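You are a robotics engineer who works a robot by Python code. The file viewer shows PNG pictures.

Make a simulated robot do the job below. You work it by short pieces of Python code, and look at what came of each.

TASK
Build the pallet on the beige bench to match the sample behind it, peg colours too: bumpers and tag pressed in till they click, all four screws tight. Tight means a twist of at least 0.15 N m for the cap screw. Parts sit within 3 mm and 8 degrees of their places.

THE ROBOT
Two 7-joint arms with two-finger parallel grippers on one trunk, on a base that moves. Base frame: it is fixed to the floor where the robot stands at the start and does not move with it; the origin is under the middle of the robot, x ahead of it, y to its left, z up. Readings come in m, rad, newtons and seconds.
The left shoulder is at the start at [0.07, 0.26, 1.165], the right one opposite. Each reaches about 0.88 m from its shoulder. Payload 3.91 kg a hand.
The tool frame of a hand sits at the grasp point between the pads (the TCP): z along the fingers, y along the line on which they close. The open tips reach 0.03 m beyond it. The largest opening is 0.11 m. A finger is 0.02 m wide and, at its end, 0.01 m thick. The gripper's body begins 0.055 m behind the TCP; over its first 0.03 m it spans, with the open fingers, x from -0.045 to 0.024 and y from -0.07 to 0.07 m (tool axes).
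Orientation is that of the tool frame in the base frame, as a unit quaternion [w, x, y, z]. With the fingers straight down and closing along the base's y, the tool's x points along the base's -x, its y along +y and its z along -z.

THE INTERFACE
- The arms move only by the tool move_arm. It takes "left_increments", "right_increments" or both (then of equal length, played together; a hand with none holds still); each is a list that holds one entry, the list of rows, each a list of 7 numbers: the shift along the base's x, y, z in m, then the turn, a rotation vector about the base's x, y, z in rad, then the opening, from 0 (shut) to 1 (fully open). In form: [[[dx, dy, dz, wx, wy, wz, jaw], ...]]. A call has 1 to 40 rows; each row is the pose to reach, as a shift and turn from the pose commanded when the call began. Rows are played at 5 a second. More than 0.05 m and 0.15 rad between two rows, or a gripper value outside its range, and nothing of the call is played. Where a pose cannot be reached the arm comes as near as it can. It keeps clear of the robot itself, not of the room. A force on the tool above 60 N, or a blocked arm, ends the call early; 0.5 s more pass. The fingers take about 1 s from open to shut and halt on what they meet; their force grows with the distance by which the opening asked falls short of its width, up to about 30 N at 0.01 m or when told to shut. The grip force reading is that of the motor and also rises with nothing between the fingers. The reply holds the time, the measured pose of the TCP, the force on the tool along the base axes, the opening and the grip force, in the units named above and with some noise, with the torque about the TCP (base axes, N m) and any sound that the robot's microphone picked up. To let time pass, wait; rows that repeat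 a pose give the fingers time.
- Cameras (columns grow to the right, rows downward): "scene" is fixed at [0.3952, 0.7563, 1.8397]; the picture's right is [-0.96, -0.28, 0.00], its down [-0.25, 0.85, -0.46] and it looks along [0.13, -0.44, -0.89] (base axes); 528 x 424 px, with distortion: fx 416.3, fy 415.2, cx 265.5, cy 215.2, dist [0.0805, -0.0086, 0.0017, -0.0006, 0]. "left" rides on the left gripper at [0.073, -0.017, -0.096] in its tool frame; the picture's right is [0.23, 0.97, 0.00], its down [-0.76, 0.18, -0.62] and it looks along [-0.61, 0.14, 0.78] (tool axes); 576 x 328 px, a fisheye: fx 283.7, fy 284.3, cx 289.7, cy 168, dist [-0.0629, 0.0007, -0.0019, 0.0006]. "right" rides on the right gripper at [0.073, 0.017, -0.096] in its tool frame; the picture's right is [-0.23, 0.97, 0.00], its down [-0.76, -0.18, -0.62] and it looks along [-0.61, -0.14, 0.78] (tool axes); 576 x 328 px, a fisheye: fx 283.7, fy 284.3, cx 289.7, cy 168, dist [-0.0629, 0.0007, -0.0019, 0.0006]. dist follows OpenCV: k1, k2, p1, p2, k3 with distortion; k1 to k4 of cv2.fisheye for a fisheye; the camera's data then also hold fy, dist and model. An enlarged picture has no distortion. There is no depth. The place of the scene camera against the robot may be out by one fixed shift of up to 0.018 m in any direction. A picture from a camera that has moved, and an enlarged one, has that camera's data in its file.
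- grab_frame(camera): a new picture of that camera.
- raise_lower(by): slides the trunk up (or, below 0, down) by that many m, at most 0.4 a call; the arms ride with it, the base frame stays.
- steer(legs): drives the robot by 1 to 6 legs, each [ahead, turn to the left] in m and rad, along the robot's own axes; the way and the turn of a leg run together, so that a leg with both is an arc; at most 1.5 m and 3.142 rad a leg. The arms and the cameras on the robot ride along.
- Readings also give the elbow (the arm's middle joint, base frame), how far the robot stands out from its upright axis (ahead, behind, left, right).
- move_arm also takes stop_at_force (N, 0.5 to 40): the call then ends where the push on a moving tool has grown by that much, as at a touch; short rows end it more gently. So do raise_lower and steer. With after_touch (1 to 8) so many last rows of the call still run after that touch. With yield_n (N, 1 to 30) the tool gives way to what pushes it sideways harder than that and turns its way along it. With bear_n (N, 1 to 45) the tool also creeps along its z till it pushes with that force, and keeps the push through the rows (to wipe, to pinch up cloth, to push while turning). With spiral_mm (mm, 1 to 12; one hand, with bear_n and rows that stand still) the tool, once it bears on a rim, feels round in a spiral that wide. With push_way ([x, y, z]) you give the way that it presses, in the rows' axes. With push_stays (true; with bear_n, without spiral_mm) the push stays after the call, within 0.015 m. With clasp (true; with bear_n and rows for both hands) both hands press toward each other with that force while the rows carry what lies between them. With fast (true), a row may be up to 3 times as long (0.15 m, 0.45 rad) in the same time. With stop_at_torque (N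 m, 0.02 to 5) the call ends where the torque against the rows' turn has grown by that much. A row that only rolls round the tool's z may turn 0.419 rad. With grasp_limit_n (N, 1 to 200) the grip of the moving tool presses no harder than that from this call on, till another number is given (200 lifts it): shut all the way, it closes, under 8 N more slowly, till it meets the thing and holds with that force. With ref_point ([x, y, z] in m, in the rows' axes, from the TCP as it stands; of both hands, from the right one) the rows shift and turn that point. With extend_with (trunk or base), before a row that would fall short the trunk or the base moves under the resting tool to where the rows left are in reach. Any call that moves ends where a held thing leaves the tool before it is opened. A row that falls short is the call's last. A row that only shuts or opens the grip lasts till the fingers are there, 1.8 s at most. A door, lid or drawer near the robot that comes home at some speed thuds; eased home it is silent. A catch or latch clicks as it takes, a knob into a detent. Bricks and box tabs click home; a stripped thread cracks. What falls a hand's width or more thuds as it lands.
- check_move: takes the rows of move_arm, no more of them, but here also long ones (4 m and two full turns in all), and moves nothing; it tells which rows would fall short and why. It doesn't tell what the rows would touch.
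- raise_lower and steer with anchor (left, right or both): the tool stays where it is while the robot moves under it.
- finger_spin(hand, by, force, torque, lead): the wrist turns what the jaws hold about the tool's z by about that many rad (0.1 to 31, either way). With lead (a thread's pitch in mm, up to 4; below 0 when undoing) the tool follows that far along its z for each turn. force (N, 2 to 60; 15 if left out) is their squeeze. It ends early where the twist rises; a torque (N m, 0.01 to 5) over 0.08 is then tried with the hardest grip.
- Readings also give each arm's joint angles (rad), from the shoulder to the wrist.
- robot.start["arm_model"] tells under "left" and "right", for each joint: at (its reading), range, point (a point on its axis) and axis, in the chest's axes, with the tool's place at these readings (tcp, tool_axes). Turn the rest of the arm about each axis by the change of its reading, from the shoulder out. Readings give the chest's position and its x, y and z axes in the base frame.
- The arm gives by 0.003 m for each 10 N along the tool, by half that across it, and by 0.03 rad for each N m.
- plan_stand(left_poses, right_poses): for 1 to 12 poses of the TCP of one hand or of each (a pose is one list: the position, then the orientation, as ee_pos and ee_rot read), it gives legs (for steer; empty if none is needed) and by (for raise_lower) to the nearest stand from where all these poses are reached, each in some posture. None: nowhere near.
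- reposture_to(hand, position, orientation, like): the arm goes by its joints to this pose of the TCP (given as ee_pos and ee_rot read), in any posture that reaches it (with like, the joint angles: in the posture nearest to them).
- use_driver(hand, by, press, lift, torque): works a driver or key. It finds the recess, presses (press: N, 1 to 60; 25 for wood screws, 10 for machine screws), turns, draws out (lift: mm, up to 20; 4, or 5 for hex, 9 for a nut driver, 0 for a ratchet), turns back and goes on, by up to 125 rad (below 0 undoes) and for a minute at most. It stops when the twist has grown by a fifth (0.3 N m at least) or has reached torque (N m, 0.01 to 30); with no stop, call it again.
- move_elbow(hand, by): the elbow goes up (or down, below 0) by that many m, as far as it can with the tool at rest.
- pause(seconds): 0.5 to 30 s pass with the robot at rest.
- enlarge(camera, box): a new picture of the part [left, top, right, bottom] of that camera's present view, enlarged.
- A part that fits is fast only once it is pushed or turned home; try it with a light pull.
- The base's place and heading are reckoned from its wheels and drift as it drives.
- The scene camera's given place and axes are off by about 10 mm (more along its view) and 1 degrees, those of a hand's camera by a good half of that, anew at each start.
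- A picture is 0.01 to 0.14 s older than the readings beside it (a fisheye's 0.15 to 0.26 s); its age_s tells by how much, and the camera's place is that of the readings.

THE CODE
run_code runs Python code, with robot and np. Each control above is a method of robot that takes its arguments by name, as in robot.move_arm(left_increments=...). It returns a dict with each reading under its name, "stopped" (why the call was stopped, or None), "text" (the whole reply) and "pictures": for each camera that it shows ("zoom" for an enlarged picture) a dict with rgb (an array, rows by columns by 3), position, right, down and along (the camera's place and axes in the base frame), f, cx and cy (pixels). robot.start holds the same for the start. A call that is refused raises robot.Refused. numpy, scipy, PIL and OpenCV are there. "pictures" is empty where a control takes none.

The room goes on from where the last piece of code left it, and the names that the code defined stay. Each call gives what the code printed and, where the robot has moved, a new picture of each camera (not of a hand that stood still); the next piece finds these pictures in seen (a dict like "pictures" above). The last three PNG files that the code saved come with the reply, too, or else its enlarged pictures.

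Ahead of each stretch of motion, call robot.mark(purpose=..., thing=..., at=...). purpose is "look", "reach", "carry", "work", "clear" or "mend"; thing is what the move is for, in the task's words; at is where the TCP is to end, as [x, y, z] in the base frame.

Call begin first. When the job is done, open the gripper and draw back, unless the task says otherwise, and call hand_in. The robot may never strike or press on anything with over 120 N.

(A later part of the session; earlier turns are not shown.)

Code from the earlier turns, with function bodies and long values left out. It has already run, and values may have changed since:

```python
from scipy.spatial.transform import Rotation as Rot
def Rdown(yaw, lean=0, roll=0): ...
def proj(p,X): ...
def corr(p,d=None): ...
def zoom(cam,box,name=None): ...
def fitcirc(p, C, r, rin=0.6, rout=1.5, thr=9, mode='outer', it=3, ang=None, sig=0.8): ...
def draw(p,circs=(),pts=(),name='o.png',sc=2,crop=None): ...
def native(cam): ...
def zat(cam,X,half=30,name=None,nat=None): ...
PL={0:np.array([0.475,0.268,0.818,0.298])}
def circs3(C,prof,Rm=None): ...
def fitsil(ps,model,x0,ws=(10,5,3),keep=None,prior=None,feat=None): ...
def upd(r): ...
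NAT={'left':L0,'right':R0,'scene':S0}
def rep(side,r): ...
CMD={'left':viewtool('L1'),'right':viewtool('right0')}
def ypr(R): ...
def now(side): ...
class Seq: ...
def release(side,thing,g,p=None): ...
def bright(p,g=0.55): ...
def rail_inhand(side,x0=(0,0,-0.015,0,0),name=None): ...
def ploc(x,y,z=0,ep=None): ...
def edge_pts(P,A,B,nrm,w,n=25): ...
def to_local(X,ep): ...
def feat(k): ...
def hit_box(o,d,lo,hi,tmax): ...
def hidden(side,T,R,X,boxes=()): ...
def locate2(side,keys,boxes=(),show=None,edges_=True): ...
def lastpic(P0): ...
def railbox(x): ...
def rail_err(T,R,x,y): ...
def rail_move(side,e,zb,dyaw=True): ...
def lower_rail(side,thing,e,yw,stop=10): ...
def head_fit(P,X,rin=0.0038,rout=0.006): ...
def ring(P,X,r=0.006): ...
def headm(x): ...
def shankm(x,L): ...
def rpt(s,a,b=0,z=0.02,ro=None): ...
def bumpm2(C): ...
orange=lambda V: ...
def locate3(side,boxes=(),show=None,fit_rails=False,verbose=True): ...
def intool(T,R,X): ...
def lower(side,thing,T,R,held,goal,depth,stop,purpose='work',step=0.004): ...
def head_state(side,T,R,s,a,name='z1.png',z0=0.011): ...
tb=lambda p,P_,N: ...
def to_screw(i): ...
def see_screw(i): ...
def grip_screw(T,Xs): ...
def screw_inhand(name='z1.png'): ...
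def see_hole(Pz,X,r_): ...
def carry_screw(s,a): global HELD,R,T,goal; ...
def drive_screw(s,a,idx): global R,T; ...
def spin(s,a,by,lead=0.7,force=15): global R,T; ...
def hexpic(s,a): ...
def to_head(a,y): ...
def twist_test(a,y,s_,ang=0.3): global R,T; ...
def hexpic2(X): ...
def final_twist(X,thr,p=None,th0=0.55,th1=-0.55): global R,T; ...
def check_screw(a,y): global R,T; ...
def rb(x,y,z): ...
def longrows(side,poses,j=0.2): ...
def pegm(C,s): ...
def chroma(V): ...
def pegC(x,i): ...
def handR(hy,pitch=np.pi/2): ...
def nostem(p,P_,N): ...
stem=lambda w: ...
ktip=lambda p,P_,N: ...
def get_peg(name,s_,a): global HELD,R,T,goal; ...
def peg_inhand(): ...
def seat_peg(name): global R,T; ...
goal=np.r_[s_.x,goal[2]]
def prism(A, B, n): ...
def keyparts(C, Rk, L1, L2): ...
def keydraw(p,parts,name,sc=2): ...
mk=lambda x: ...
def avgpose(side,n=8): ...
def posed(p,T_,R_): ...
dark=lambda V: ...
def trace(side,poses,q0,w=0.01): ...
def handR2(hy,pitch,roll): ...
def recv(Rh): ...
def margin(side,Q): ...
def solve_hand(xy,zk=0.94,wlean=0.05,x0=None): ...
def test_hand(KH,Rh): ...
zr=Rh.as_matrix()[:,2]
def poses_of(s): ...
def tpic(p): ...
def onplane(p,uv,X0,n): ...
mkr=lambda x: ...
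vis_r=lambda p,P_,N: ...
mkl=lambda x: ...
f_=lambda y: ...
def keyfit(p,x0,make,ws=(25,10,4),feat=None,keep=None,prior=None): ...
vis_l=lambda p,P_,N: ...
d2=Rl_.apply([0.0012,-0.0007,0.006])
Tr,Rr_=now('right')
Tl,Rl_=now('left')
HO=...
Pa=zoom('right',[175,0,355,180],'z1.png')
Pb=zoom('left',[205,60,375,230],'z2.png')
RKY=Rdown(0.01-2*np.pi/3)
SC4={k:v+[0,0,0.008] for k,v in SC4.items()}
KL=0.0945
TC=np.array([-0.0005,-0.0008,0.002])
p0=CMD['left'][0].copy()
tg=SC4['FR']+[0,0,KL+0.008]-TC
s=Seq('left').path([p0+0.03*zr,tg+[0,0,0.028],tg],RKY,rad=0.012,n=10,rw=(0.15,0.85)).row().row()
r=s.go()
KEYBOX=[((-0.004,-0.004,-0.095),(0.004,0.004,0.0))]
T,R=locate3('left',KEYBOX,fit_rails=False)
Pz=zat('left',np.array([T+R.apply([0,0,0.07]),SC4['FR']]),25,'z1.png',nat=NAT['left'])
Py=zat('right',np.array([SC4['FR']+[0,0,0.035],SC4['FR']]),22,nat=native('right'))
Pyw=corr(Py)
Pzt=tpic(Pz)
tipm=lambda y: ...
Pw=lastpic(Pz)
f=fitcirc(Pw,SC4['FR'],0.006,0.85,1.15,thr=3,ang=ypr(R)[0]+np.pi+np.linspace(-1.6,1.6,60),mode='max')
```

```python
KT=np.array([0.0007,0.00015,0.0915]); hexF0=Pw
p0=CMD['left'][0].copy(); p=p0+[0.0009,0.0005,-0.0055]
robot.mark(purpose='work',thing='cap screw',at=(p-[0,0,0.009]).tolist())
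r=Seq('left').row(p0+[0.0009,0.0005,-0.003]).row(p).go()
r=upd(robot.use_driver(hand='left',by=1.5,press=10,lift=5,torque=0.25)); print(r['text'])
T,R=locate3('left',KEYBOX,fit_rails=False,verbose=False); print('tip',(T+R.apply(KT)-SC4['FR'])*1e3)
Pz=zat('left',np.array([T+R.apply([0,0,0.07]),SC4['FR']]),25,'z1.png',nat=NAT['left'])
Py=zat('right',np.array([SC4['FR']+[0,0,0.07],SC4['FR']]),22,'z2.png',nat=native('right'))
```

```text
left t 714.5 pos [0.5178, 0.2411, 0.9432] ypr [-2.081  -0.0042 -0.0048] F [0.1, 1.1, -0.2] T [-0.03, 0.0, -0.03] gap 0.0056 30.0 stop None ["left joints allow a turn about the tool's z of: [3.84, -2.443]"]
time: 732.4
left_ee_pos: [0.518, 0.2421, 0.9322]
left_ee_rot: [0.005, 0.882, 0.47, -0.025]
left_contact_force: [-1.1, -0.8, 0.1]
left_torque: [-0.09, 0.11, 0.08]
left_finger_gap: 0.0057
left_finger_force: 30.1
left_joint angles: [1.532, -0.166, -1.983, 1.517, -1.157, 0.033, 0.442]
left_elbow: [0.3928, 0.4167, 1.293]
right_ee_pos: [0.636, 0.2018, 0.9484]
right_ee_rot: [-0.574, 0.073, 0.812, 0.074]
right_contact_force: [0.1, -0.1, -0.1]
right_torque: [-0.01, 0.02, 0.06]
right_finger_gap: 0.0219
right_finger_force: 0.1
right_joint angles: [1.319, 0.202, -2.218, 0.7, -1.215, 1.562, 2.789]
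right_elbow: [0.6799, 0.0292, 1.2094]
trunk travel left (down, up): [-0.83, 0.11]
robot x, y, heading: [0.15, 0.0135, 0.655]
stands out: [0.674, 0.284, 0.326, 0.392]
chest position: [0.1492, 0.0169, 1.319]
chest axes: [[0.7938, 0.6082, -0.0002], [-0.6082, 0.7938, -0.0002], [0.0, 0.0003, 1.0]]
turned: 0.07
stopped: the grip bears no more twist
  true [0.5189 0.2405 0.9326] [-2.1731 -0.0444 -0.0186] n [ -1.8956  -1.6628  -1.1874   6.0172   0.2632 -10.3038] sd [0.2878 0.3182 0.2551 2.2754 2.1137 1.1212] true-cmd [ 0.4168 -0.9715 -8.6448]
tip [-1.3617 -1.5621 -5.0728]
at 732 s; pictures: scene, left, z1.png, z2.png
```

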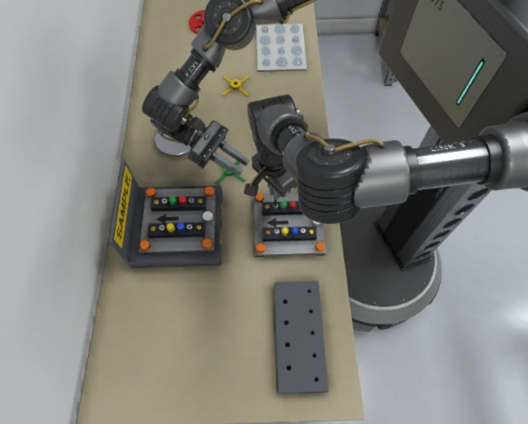

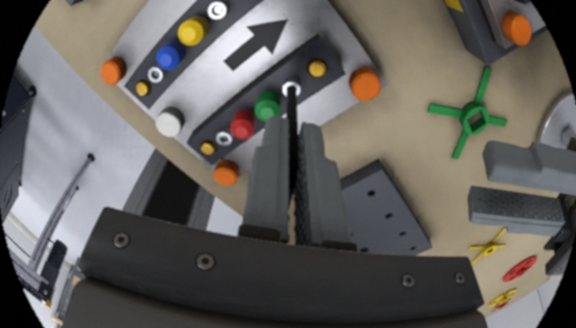

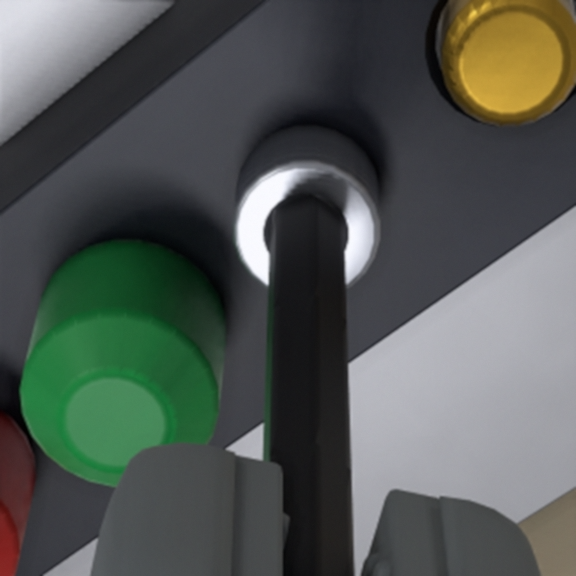

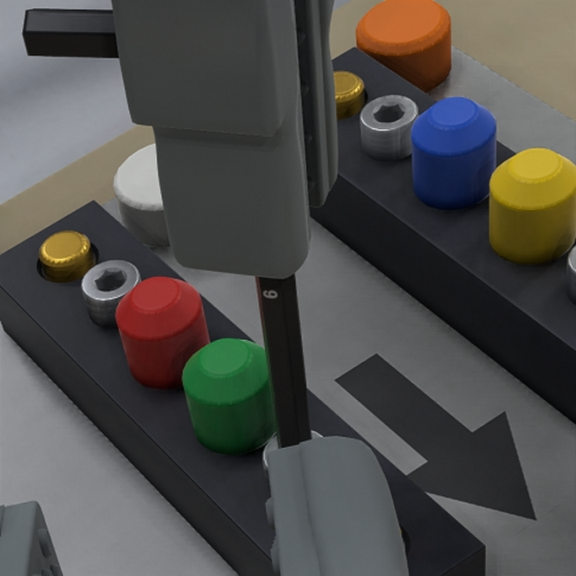

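```python
T,R=locate3('left',KEYBOX,fit_rails=False); print('tip',(T+R.apply(KT)-SC4['FR'])*1e3)
Pz=zat('left',np.array([T+R.apply([0,0,0.05]),SC4['FR']]),25,nat=NAT['left']); Pw=lastpic(Pz)
f=fitcirc(Pw,SC4['FR'],0.006,0.85,1.15,thr=3,ang=ypr(R)[0]+np.pi+np.linspace(-1.6,1.6,60),mode='max'); print((f['C']-SC4['FR'])*1e3,f['r'],f['mad'])
print('socket in tool',R.inv().apply(f['C']-[0,0,0.005]-T)*1e3)
Py=zat('right',np.array([SC4['FR']+[0,0,0.09],SC4['FR']]),22,nat=native('right')); Pyw=corr(Py)
draw(bright(Pyw,0.7),[(rpt('R',0.0125)+[0,0,0.018],0.005),(rpt('R',-0.0125)+[0,0,0.018],0.005),(rpt('L',-0.0125)+[0,0,0.018],0.005)],[SC4['FR']+[0,0,z] for z in (0,0.02,0.04,0.06,0.08)],'z2.png',sc=2)
draw(bright(Pw,0.7),[(SC4['FR'],0.006)],[SC4['FR']+[0,0,z] for z in (0,0.02,0.04)],'z1.png',sc=2)
t=robot.check_move(left_increments=[[[0,0,0,0,0,0,0]]]); print(t.keys())
```

```text
left holes [] edges [('L', -1, -0.2), ('L', -1, -0.2), ('L', -1, -0.0), ('L', 1, -0.0), ('L', 1, 0.2), ('R', -1, -0.1), ('R', -1, -0.1)] bumpers [('bFR', 0.03, 0.08), ('bNL', 0.04, 0.08), ('bNR', 0.04, 0.13)]
  rails [ 0.1001  0.8328 -1.1447  0.1499  0.0943  0.6758] sd [0.15   0.1337 1.6758 0.15   0.1228 1.6278]
  true [0.5189 0.2405 0.9326] [-2.1732 -0.0443 -0.0186] n [ -1.8952  -1.6682  -1.1891   6.0451   0.2462 -10.3182] sd [0.2859 0.3158 0.2548 2.2563 2.1057 1.1188] true-cmd [ 0.4172 -0.9768 -8.6465]
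tip [-1.3597 -1.5649 -5.0746]
[-0.2457 -0.1262  0.    ] 0.00605499413988747 3.7220674567563835e-05
socket in tool [ 2.5116  0.2499 91.3431]
dict_keys(['stopped', 'text', 'every row is in reach', 'pictures'])
at 732 s; pictures: scene, z2.png, z1.png
```

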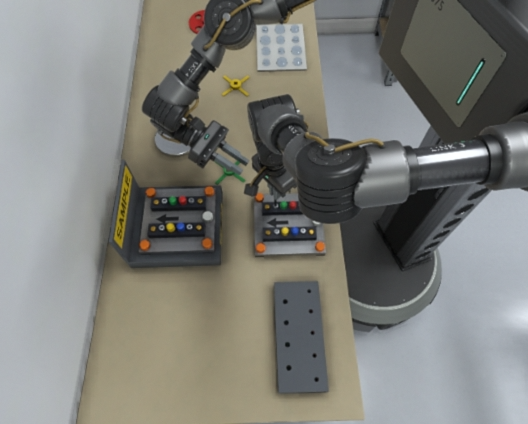

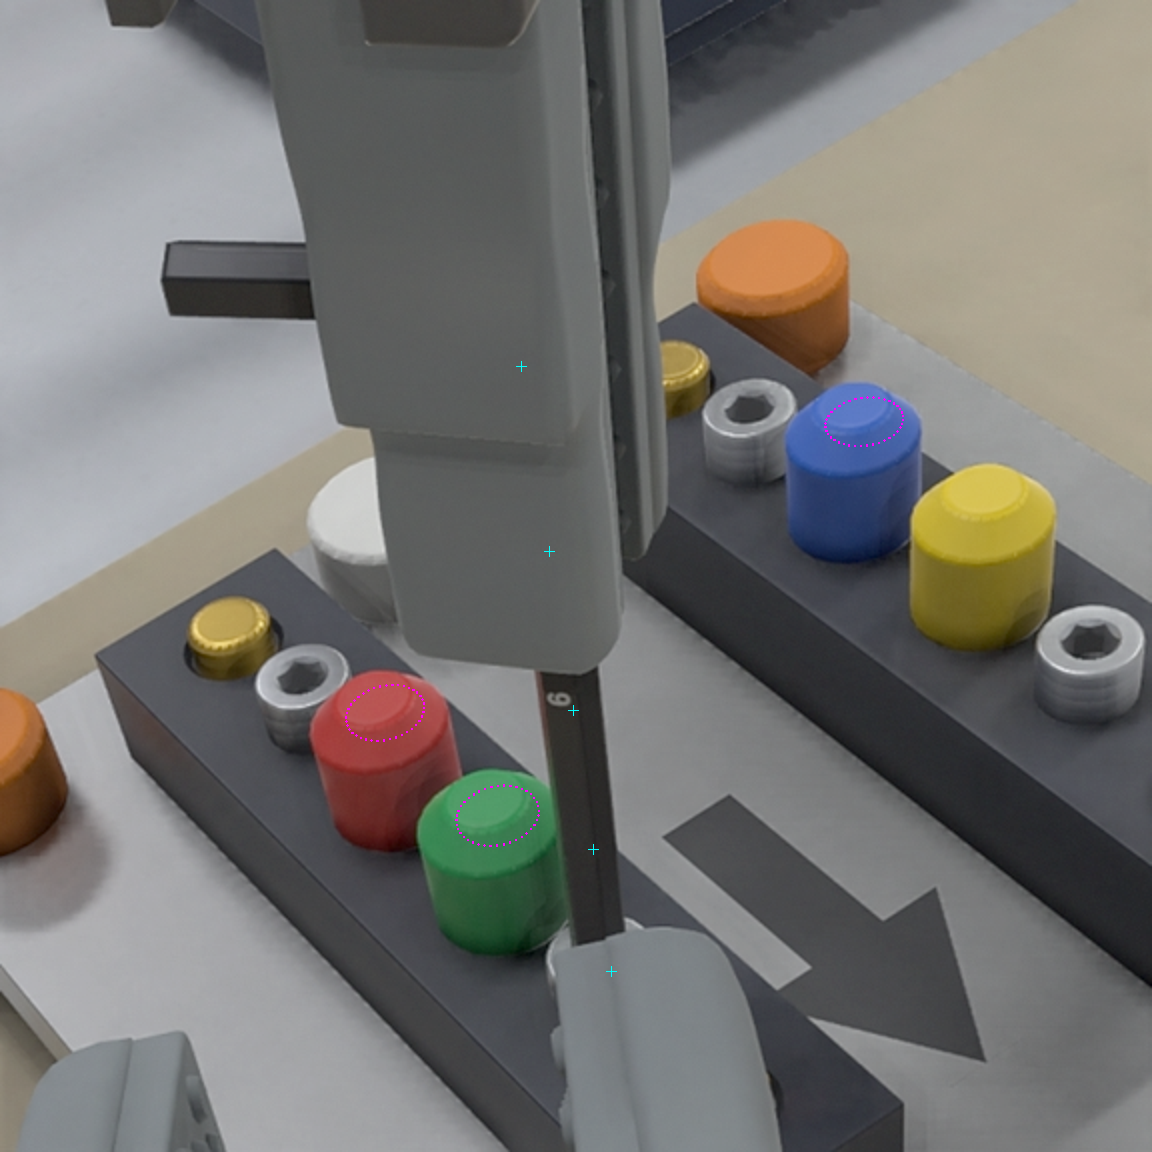

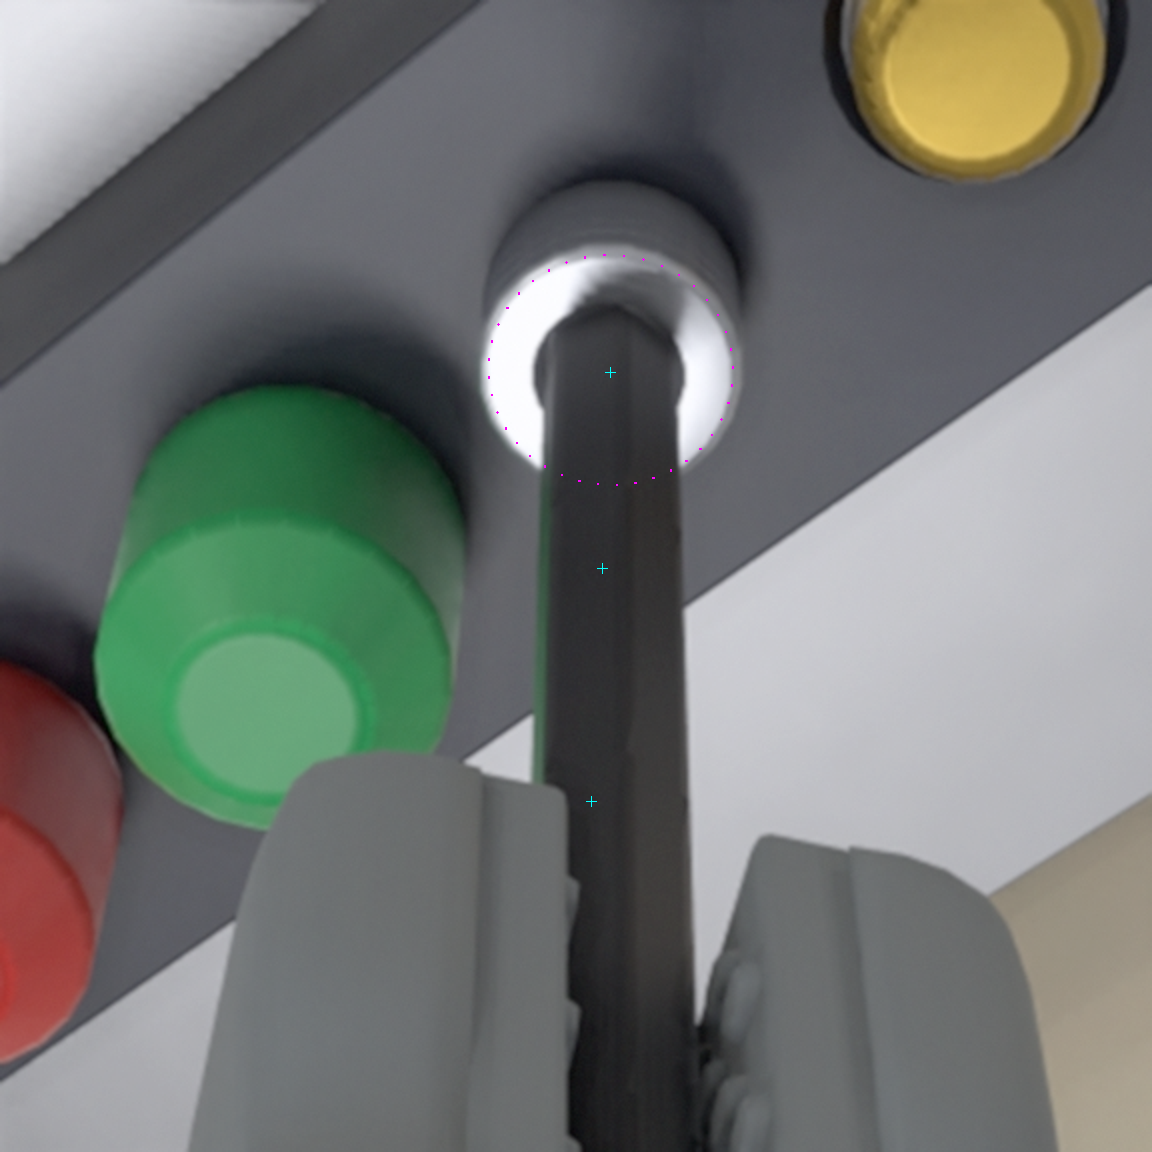

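```python
CMD['left']=(T-TC,R)
def key_turn(k,tq,n=28,step=0.0125):
    ref=SC4[k]-[0,0,0.003]-T
    robot.mark(purpose='work',thing='cap screw',at=T.tolist())
    r=upd(robot.move_arm(left_increments=[[[0,0,0,0,0,-step*i,0] for i in range(1,n+1)]],ref_point=ref.tolist(),stop_at_torque=tq)); rep('left',r); return r
r=key_turn('FR',0.2)
Tb,Rb=T,R; T,R=locate3('left',KEYBOX,fit_rails=False,verbose=False); print('turned',ypr(R)-ypr(Rb))
Pz=zat('left',np.array([T+R.apply([0,0,0.05]),SC4['FR']]),25,'z1.png',nat=NAT['left'])
Py=zat('right',np.array([SC4['FR']+[0,0,0.09],SC4['FR']]),22,'z2.png',nat=native('right'))
```

```text
left t 733.7 pos [0.5176, 0.2419, 0.9322] ypr [-2.1826 -0.0471 -0.0177] F [-1.3, -0.8, 0.5] T [0.06, 0.08, 0.15] gap 0.0057 29.4 stop stopped in row 3 (left hand): the torque grew by the amount asked; the commanded pose is now the measured one ["left joints allow a turn about the tool's z of: [3.665, -2.618]", 'stopped in row 3 (left hand): the torque grew by the amount asked; the commanded pose is now the measured one']
  true [0.5189 0.2407 0.9325] [-2.1879 -0.0459 -0.0205] n [ 0.0227 -1.4036 -1.8159  0.4621 -0.0761 -2.0725] sd [0.2771 0.2447 0.2456 1.6995 2.0368 1.0676] true-cmd [-0.5115 -0.6137  1.9709]
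turned [-0.0147 -0.0016 -0.002 ]
at 734 s; pictures: scene, z1.png, z2.png
```

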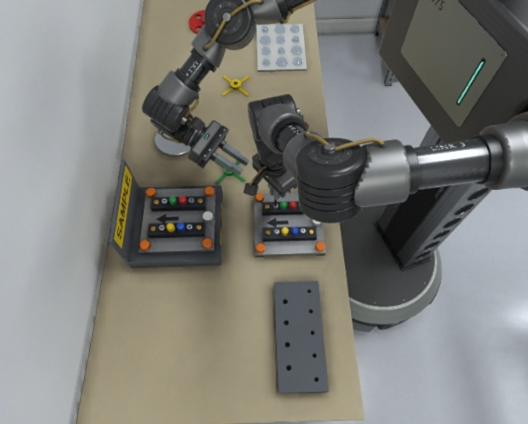

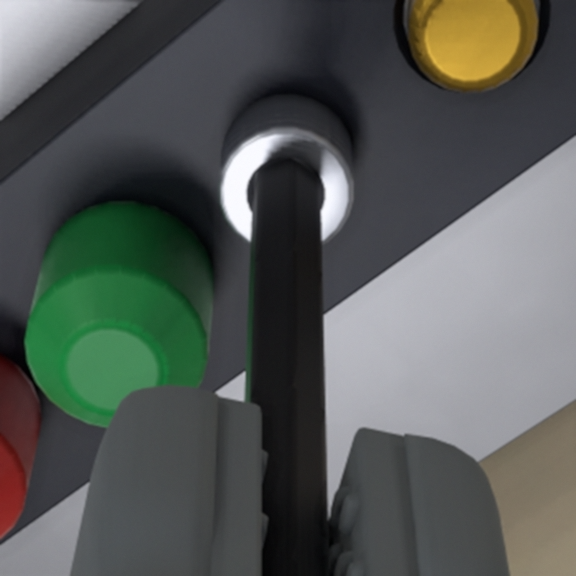

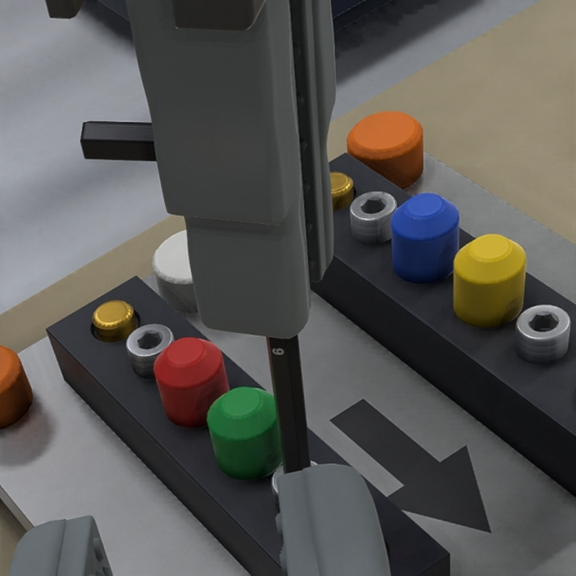

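```python
def key_hold(k,da):
    ref=SC4[k]-[0,0,0.003]-T
    r=upd(robot.move_arm(left_increments=[[[0,0,0,0,0,-da,0]]*3],ref_point=ref.tolist())); rep('left',r); return r
r=key_hold('FR',0.013)
Tb,Rb=T,R; T,R=locate3('left',KEYBOX,fit_rails=False,verbose=False); print('turned',ypr(R)-ypr(Rb))
```

```text
left t 734.4 pos [0.5175, 0.2417, 0.9322] ypr [-2.1915 -0.0427 -0.022 ] F [-0.6, -0.6, 0.3] T [0.07, 0.0, 0.26] gap 0.0057 29.6 stop None ["left joints allow a turn about the tool's z of: [3.665, -2.618]"]
  true [0.5187 0.2405 0.9325] [-2.1909 -0.0435 -0.0205] n [-0.751  -2.3887 -1.7307  0.4255  0.1051  2.0791] sd [0.2765 0.2437 0.2452 1.7033 2.0341 1.0597] true-cmd [-0.6455 -0.7815  1.9608]
turned [-0.003   0.0024  0.0001]
at 734 s; pictures: scene, 1656_zoom.png, 1657_zoom.png, 1658_zoom.png
```

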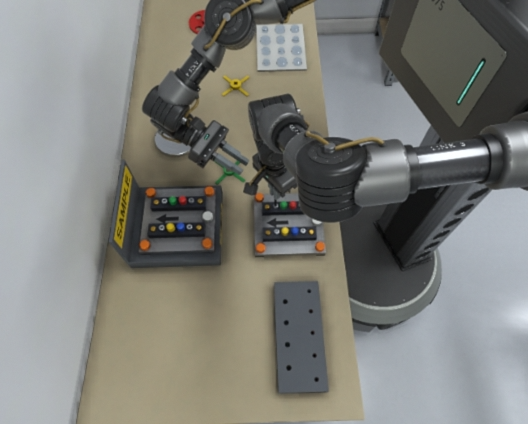

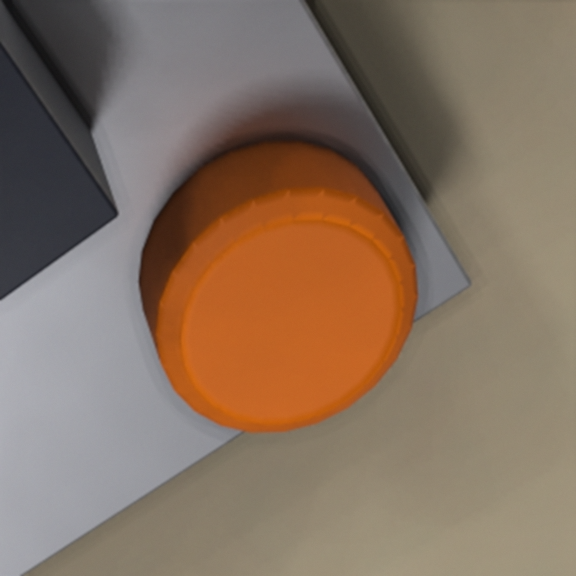

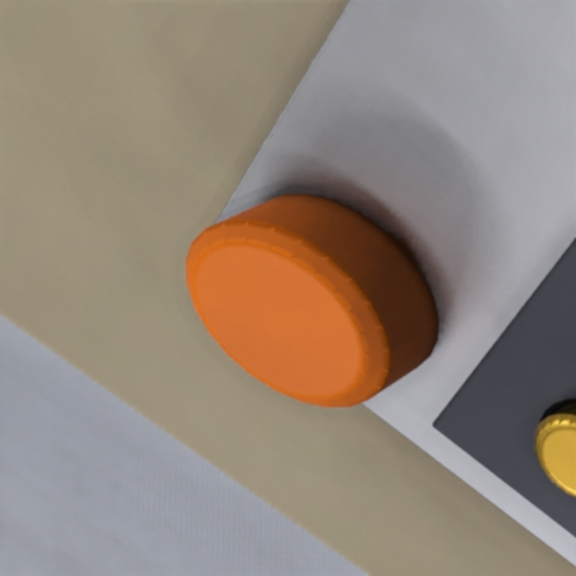

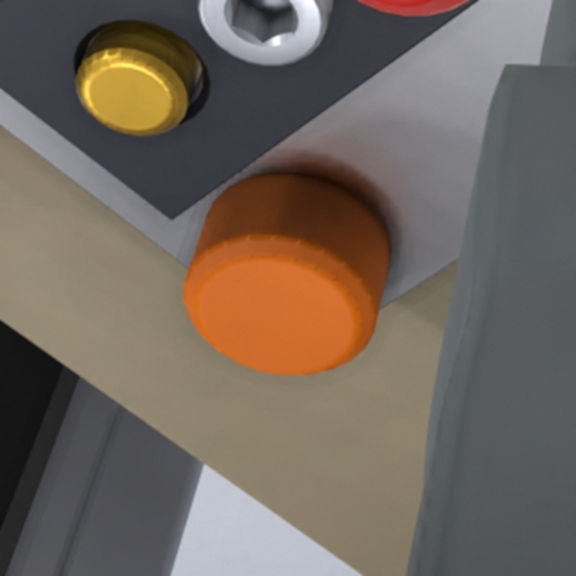

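```python
KT=np.array([0.0025,0.00025,0.0913]); RKY=Rot.from_euler('ZYX',[-2.11,-0.025,0])*Rdown(0)
def key_to(k,ease=0.05,hover=0.004):
    global T,R
    CMD['left']=(T-TC,Rot.from_euler('z',-0.008)*R)
    tip=T+R.apply(KT); R1=Rot.from_euler('z',ease)*CMD['left'][1]; p1=tip-(Rot.from_euler('z',ease)*R).apply(KT)-TC
    tg=SC4[k]+[0,0,hover]-RKY.apply(KT)-TC
    robot.mark(purpose='carry',thing='hex key for the screws',at=tg.tolist())
    s=Seq('left').row(p1,R1).row(p1+[0,0,0.003]).row(p1+[0,0,0.009])
    zt=0.868+0.0913-TC[2]
    s.path([np.r_[p1[:2],zt],np.r_[tg[:2],zt],tg],RKY,rad=0.008,n=9,rw=(0.0,0.6)).row().row()
    tips=np.array([b+TC+Rb.apply(KT) for b,Rb in poses_of(s)]); print(to_local(tips,max(PL))[::1].round(3).tolist())
    r=s.go(); return key_see(k)
def key_see(k):
    global T,R,goal,Pw,Pz
    T,R=locate3('left',KEYBOX,fit_rails=False,verbose=False)
    Pz=zat('left',np.array([T+R.apply([0,0,0.07]),SC4[k]]),25,nat=NAT['left']); Pw=lastpic(Pz)
    f=fitcirc(Pw,SC4[k],0.0062,0.85,1.15,thr=3,ang=ypr(R)[0]+np.pi+np.linspace(-1.6,1.6,60),mode='max')
    Pzt=tpic(Pz); y,m,d_=fitsil([Pzt],lambda y:tipm([y[0],y[1],KT[2]]),KT[:2],ws=(10,5,3),keep=lambda p,P_,N:(P_[:,1]<proj(p,KT)[0,1]+50)&(N[:,1]<0.3))
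    print('head-model',(f['C']-SC4[k])*1e3,round(f['r']*1e3,2),round(f['mad']*1e3,3),'tip in tool',y*1e3,round(m,2))
    e=T+R.apply([y[0],y[1],KT[2]])-SC4[k]; print('tip-model',e*1e3)
    draw(bright(Pw,0.7),[(SC4[k],0.0062),(SC4[k],0.0037)],[SC4[k],e+SC4[k]],'z1.png',sc=2); return e
e=key_to('NR')
```

```text
[[0.034, -0.038], [0.034, -0.038], [0.034, -0.038], [0.034, -0.038], [0.034, -0.038], [0.024, -0.038], [0.009, -0.038], [-0.007, -0.038], [-0.023, -0.038], [-0.034, -0.038], [-0.034, -0.038], [-0.034, -0.038], [-0.034, -0.038], [-0.034, -0.038]]
left t 737.6 pos [0.4538, 0.2212, 0.9401] ypr [-2.1105 -0.0305  0.0011] F [0.1, 0.7, -0.5] T [-0.05, -0.01, 0.0] gap 0.0056 30.6 stop None ["left joints allow a turn about the tool's z of: [3.84, -2.269]"]
  true [0.4523 0.2213 0.9412] [-2.1092 -0.0327  0.0019] n [-0.1902 -1.8052 -0.5323  0.113   0.0897  2.644 ] sd [0.5233 0.3152 0.7806 2.465  2.4159 2.9352] true-cmd [-0.0452  0.5563  1.6905]
head-model [0.3868 0.4895 0.    ] 5.86 0.063 tip in tool [2.0893 0.4694] 0.57
tip-model [0.226  0.2008 3.706 ]
at 738 s; pictures: scene, left, z1.png
```

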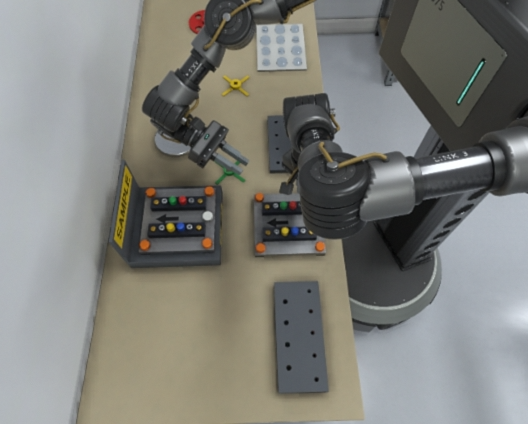

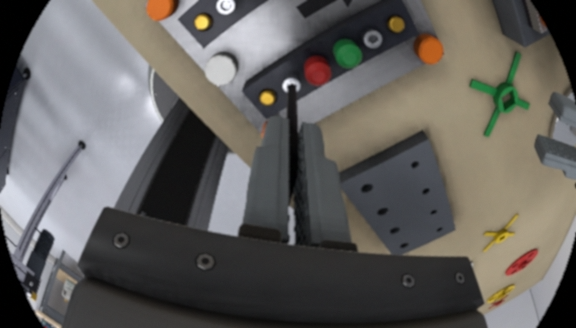

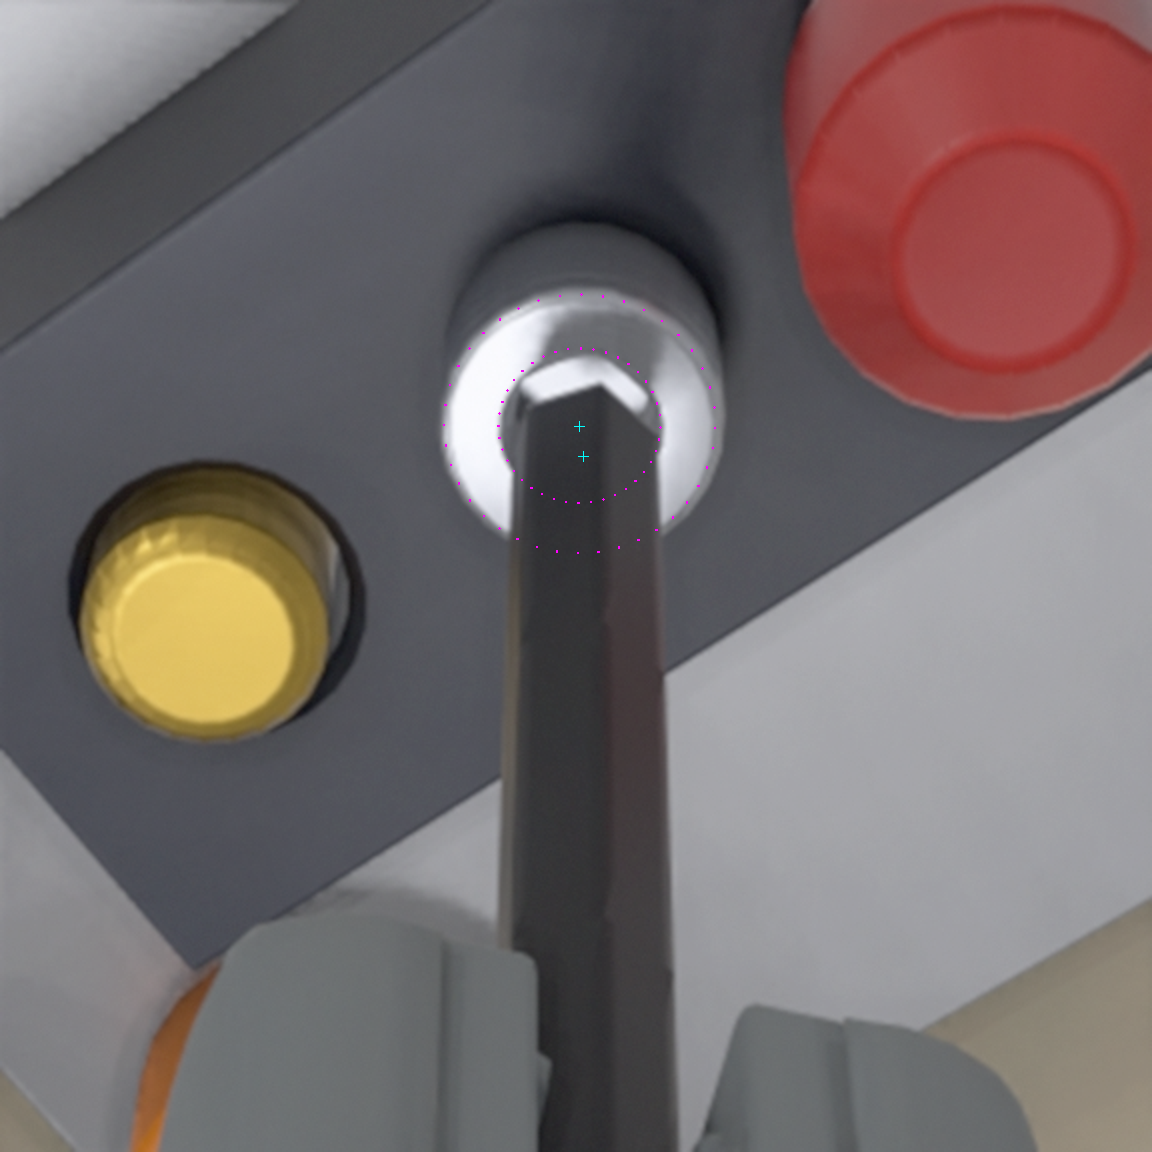

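```python
def key_in(k,dxy,h):
    global T,R
    p0=CMD['left'][0].copy(); p=p0+np.r_[dxy,0]
    robot.mark(purpose='work',thing='cap screw',at=(p-[0,0,h+0.0045]).tolist())
    s=Seq('left').row(p-[0,0,0.001])
    for z in np.linspace(0.001,h+0.0045,5)[1:]: s.row(p-[0,0,z])
    r=s.row().go(stop_at_force=5)
    T,R=locate3('left',KEYBOX,fit_rails=False,verbose=False); e=T+R.apply(KT)-SC4[k]; print('tip',e*1e3)
    zat('left',np.array([T+R.apply([0,0,0.07]),SC4[k]]),25,'z1.png',nat=NAT['left']); return e
e=key_in('NR',[0,0],0.0037)
```

```text
left t 739.1 pos [0.4528, 0.2202, 0.938] ypr [-2.1105 -0.0305  0.0011] F [0.4, 0.0, 0.8] T [-0.03, 0.02, 0.02] gap 0.0056 30.0 stop stopped in row 5 (left hand): the force on the tool changed by as much as was asked; the commanded pose now lies on the row's line, as far along as the tool got ["left joints allow a turn about the tool's z of: [3.84, -2.269]", "stopped in row 5 (left hand): the force on the tool changed by as much as was asked; the commanded pose now lies on the row's line, as far along as the tool got"]
  true [0.453 0.221 0.937] [-2.11   -0.0318  0.0027] n [-0.5345 -1.8375 -1.845   0.2376  0.2094  2.8191] sd [0.5107 0.3065 0.7627 2.4804 2.4218 2.9221] true-cmd [0.6524 0.2716 5.6293]
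tip [ 1.0457  0.4156 -0.5691]
at 739 s; pictures: scene, left, z1.png
```

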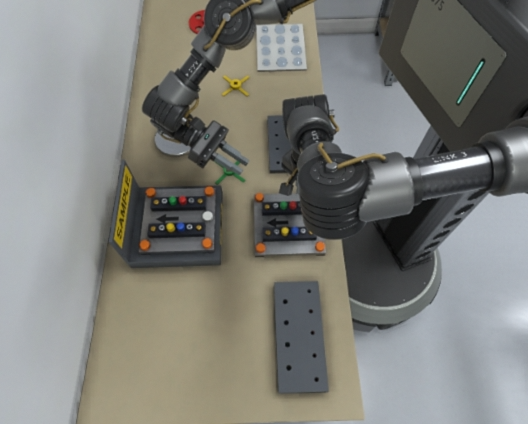

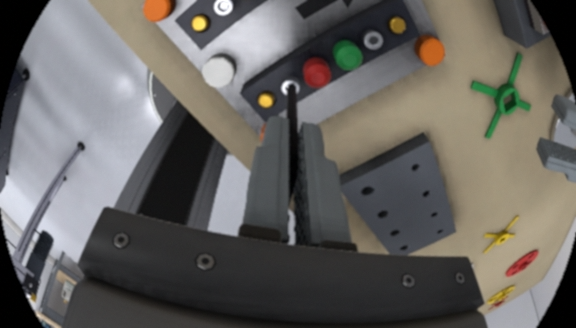

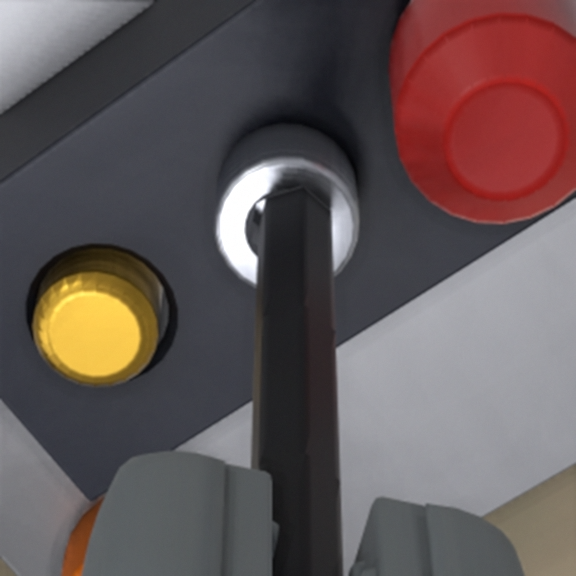

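```python
def key_off(k,name='z1.png'):
    Pz=zat('left',np.array([T+R.apply([0,0,0.085]),SC4[k]]),20,nat=NAT['left']); Pw=lastpic(Pz); Pzt=tpic(Pz)
    # head by its outline, tip by its outline, both in the tool frame
    Rt=R.inv().as_matrix(); c0=R.inv().apply(SC4[k]-T); prof=[(0.0062,-0.008),(0.0065,-0.0077),(0.0065,-0.0005),(0.006,0)]
    hm=lambda y:circs3([y[0],y[1],c0[2]],prof,Rt); uvk=proj(Pzt,KT)[0]
    h,m1,d1=fitsil([Pzt],hm,c0[:2],ws=(8,4,3),keep=lambda p,P_,N:(N[:,1]<0.45))
    tm=lambda y:prism(np.array([y[0]-0.0004,y[1],KT[2]-0.015]),np.array([y[0],y[1],KT[2]]),np.array([0,1.,0]))
    y,m2,d2=fitsil([Pzt],tm,KT[:2],ws=(8,4,3),keep=lambda p,P_,N:(N[:,1]<0.3))
    d=R.apply(np.r_[y,KT[2]]-np.r_[h,c0[2]]); print('head',h*1e3,round(m1,2),'tip',y*1e3,round(m2,2),'tip-head',d*1e3)
    keydraw(bright(Pzt,0.7),[hm(h),tm(y)],name,sc=2); return d
d=key_off('NR')
```

```text
head [ 1.5824 -0.2237] 0.35 tip [1.9636 0.4096] 0.29 tip-head [ 0.7315 -0.0137 -0.5524]
at 739 s; pictures: z1.png
```

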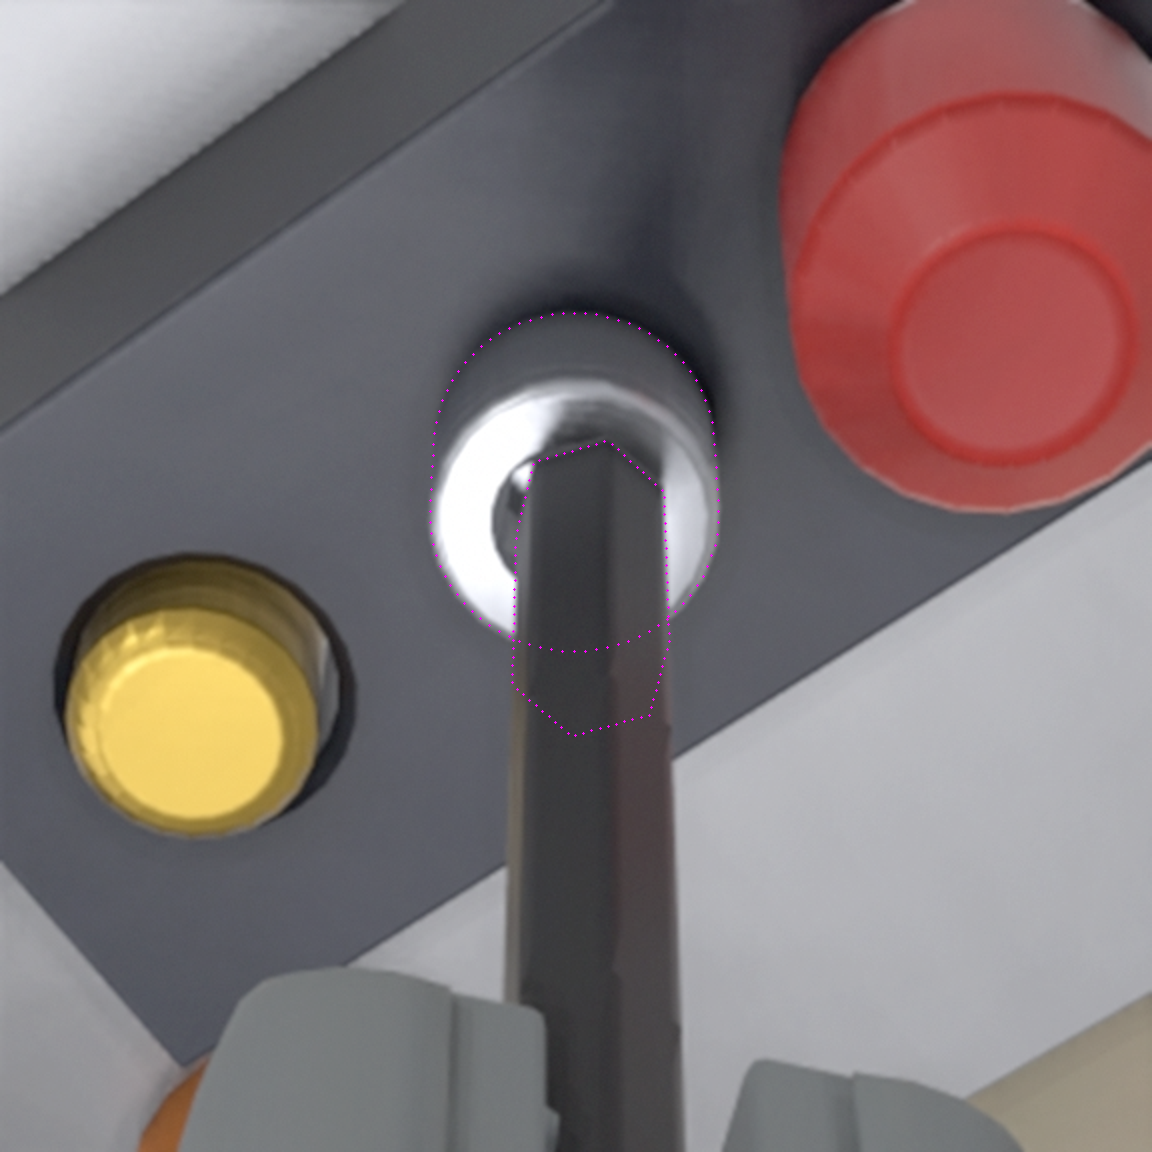

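```python
KT=np.array([0.0021,0.0004,0.0913])
def key_in2(k,dxy,h):
    global T,R
    CMD['left']=(T-TC,CMD['left'][1]); p=CMD['left'][0]+np.r_[dxy,0]
    robot.mark(purpose='work',thing='cap screw',at=(p-[0,0,h+0.0045]).tolist())
    s=Seq('left').row(p)
    for z in np.linspace(0,h+0.0045,4)[1:]: s.row(p-[0,0,z])
    r=s.row().go(stop_at_force=6)
    T,R=locate3('left',KEYBOX,fit_rails=False,verbose=False); e=T+R.apply(KT)-SC4[k]; print('tip',e*1e3)
    zat('left',np.array([T+R.apply([0,0,0.07]),SC4[k]]),25,'z1.png',nat=NAT['left']); return e
e=key_in2('NR',[-0.00085,-0.0001],0)
```

```text
left t 740.3 pos [0.4517, 0.2207, 0.9323] ypr [-2.1105 -0.0315  0.0028] F [-0.9, 0.0, -0.2] T [0.01, -0.01, 0.03] gap 0.0056 30.0 stop None ["left joints allow a turn about the tool's z of: [3.84, -2.269]"]
  true [0.4516 0.2203 0.9333] [-2.1083 -0.0304  0.0036] n [-0.8508 -1.7677 -0.5169  0.0663  0.2533  3.8505] sd [0.513  0.2984 0.7418 2.4615 2.4295 2.9237] true-cmd [-0.9754 -1.3667  2.8287]
tip [-0.2193 -0.6088 -4.2276]
at 740 s; pictures: scene, left, z1.png
```

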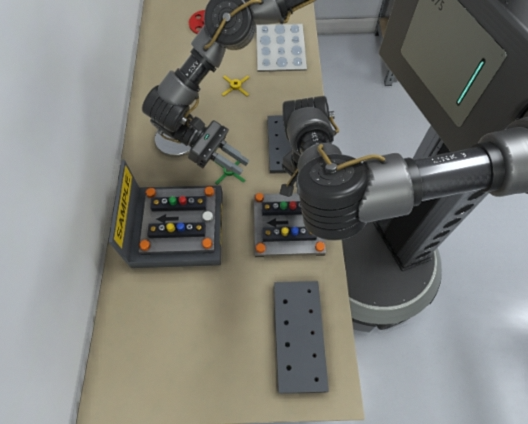

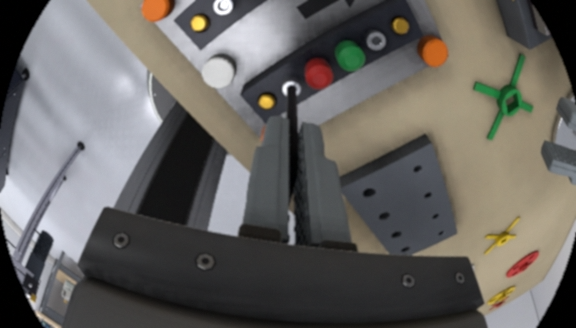

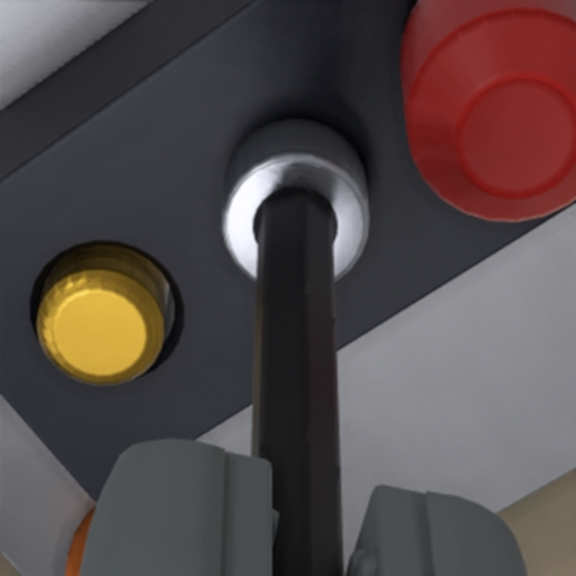

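```python
def key_tighten(k):
    global T,R
    Rb=R; r=key_turn(k,0.25,n=30,step=0.016); assert 'torque grew' in str(r['stopped'])
    tz=r['left_torque'][2]; r=key_hold(k,float(np.clip((0.26-tz)/9,0.004,0.018)))
    T,R=locate3('left',KEYBOX,fit_rails=False,verbose=False); print('turned',ypr(R)-ypr(Rb),'steady twist',r['left_torque'][2])
    zat('left',np.array([T+R.apply([0,0,0.07]),SC4[k]]),25,'z1.png',nat=NAT['left']); return r['left_torque'][2]
TQ={'FR':0.26}; TQ['NR']=key_tighten('NR')
```

```text
left t 742.7 pos [0.4518, 0.2204, 0.9322] ypr [-2.208  -0.0268 -0.0001] F [-0.6, -1.0, 0.5] T [0.0, 0.02, 0.1] gap 0.0057 29.8 stop stopped in row 8 (left hand): the torque grew by the amount asked; the commanded pose is now the measured one ["left joints allow a turn about the tool's z of: [3.84, -2.443]", 'stopped in row 8 (left hand): the torque grew by the amount asked; the commanded pose is now the measured one']
left t 743.4 pos [0.4518, 0.2202, 0.9322] ypr [-2.2232 -0.0269 -0.0044] F [-1.0, -0.8, 0.2] T [0.07, 0.03, 0.29] gap 0.0057 30.7 stop None ["left joints allow a turn about the tool's z of: [3.84, -2.443]"]
  true [0.4523 0.22   0.9327] [-2.219  -0.0292 -0.0073] n [-0.9036 -1.4897  0.6884  0.343   1.0116  5.1882] sd [0.3732 0.2884 0.2202 2.4214 2.4849 0.8752] true-cmd [-0.3236 -1.7318  2.2518]
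turned [-0.1107  0.0012 -0.0109] steady twist 0.29
at 743 s; pictures: scene, left, z1.png
```

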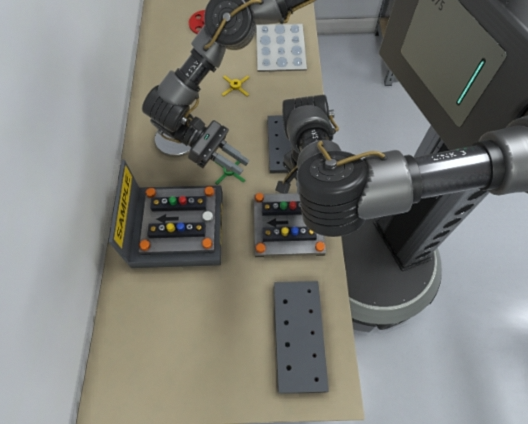

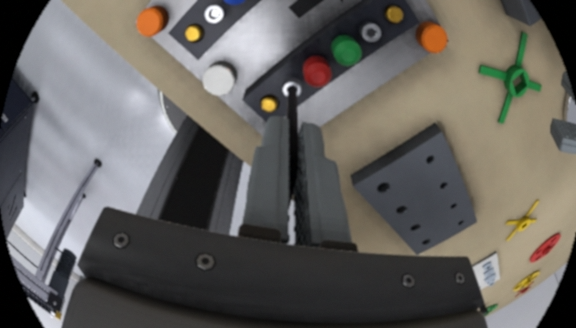

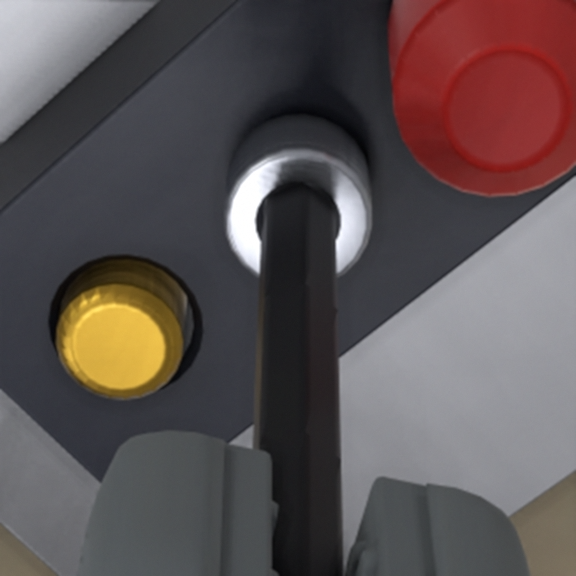

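```python
TC=np.array([0.0,-0.0006,0.0018]); RKY=Rot.from_euler('ZYX',[-2.12,-0.022,0])*Rdown(0)
e=key_to('NL',ease=0.06,hover=0.002); d=key_off('NL','z2.png')
```

```text
[[-0.034, -0.038], [-0.034, -0.038], [-0.034, -0.038], [-0.034, -0.038], [-0.034, -0.038], [-0.034, -0.025], [-0.034, -0.008], [-0.034, 0.01], [-0.034, 0.027], [-0.034, 0.039], [-0.034, 0.039], [-0.034, 0.039], [-0.034, 0.039], [-0.034, 0.039]]
left t 746.3 pos [0.4282, 0.2941, 0.9398] ypr [-2.1178 -0.0218  0.0061] F [0.5, 0.2, -0.1] T [-0.01, 0.02, 0.01] gap 0.0056 30.4 stop None ["left joints allow a turn about the tool's z of: [3.665, -2.443]"]
  true [0.4286 0.2936 0.9404] [-2.1184 -0.0203  0.0049] n [ 0.4976 -1.3926  0.0458  1.3441  1.9688  0.5388] sd [0.4926 0.3259 0.3605 2.7039 3.0567 1.3646] true-cmd [-0.4018 -0.3648  2.6421]
head-model [ 0.4719 -0.1555  0.    ] 5.94 0.073 tip in tool [2.169  0.5116] 0.32
tip-model [0.1951 0.1376 2.8446]
head [1.5323 0.9379] 0.33 tip [2.2087 0.4967] 0.39 tip-head [-0.0065  0.8636  2.8315]
at 746 s; pictures: scene, left, z1.png, z2.png
```

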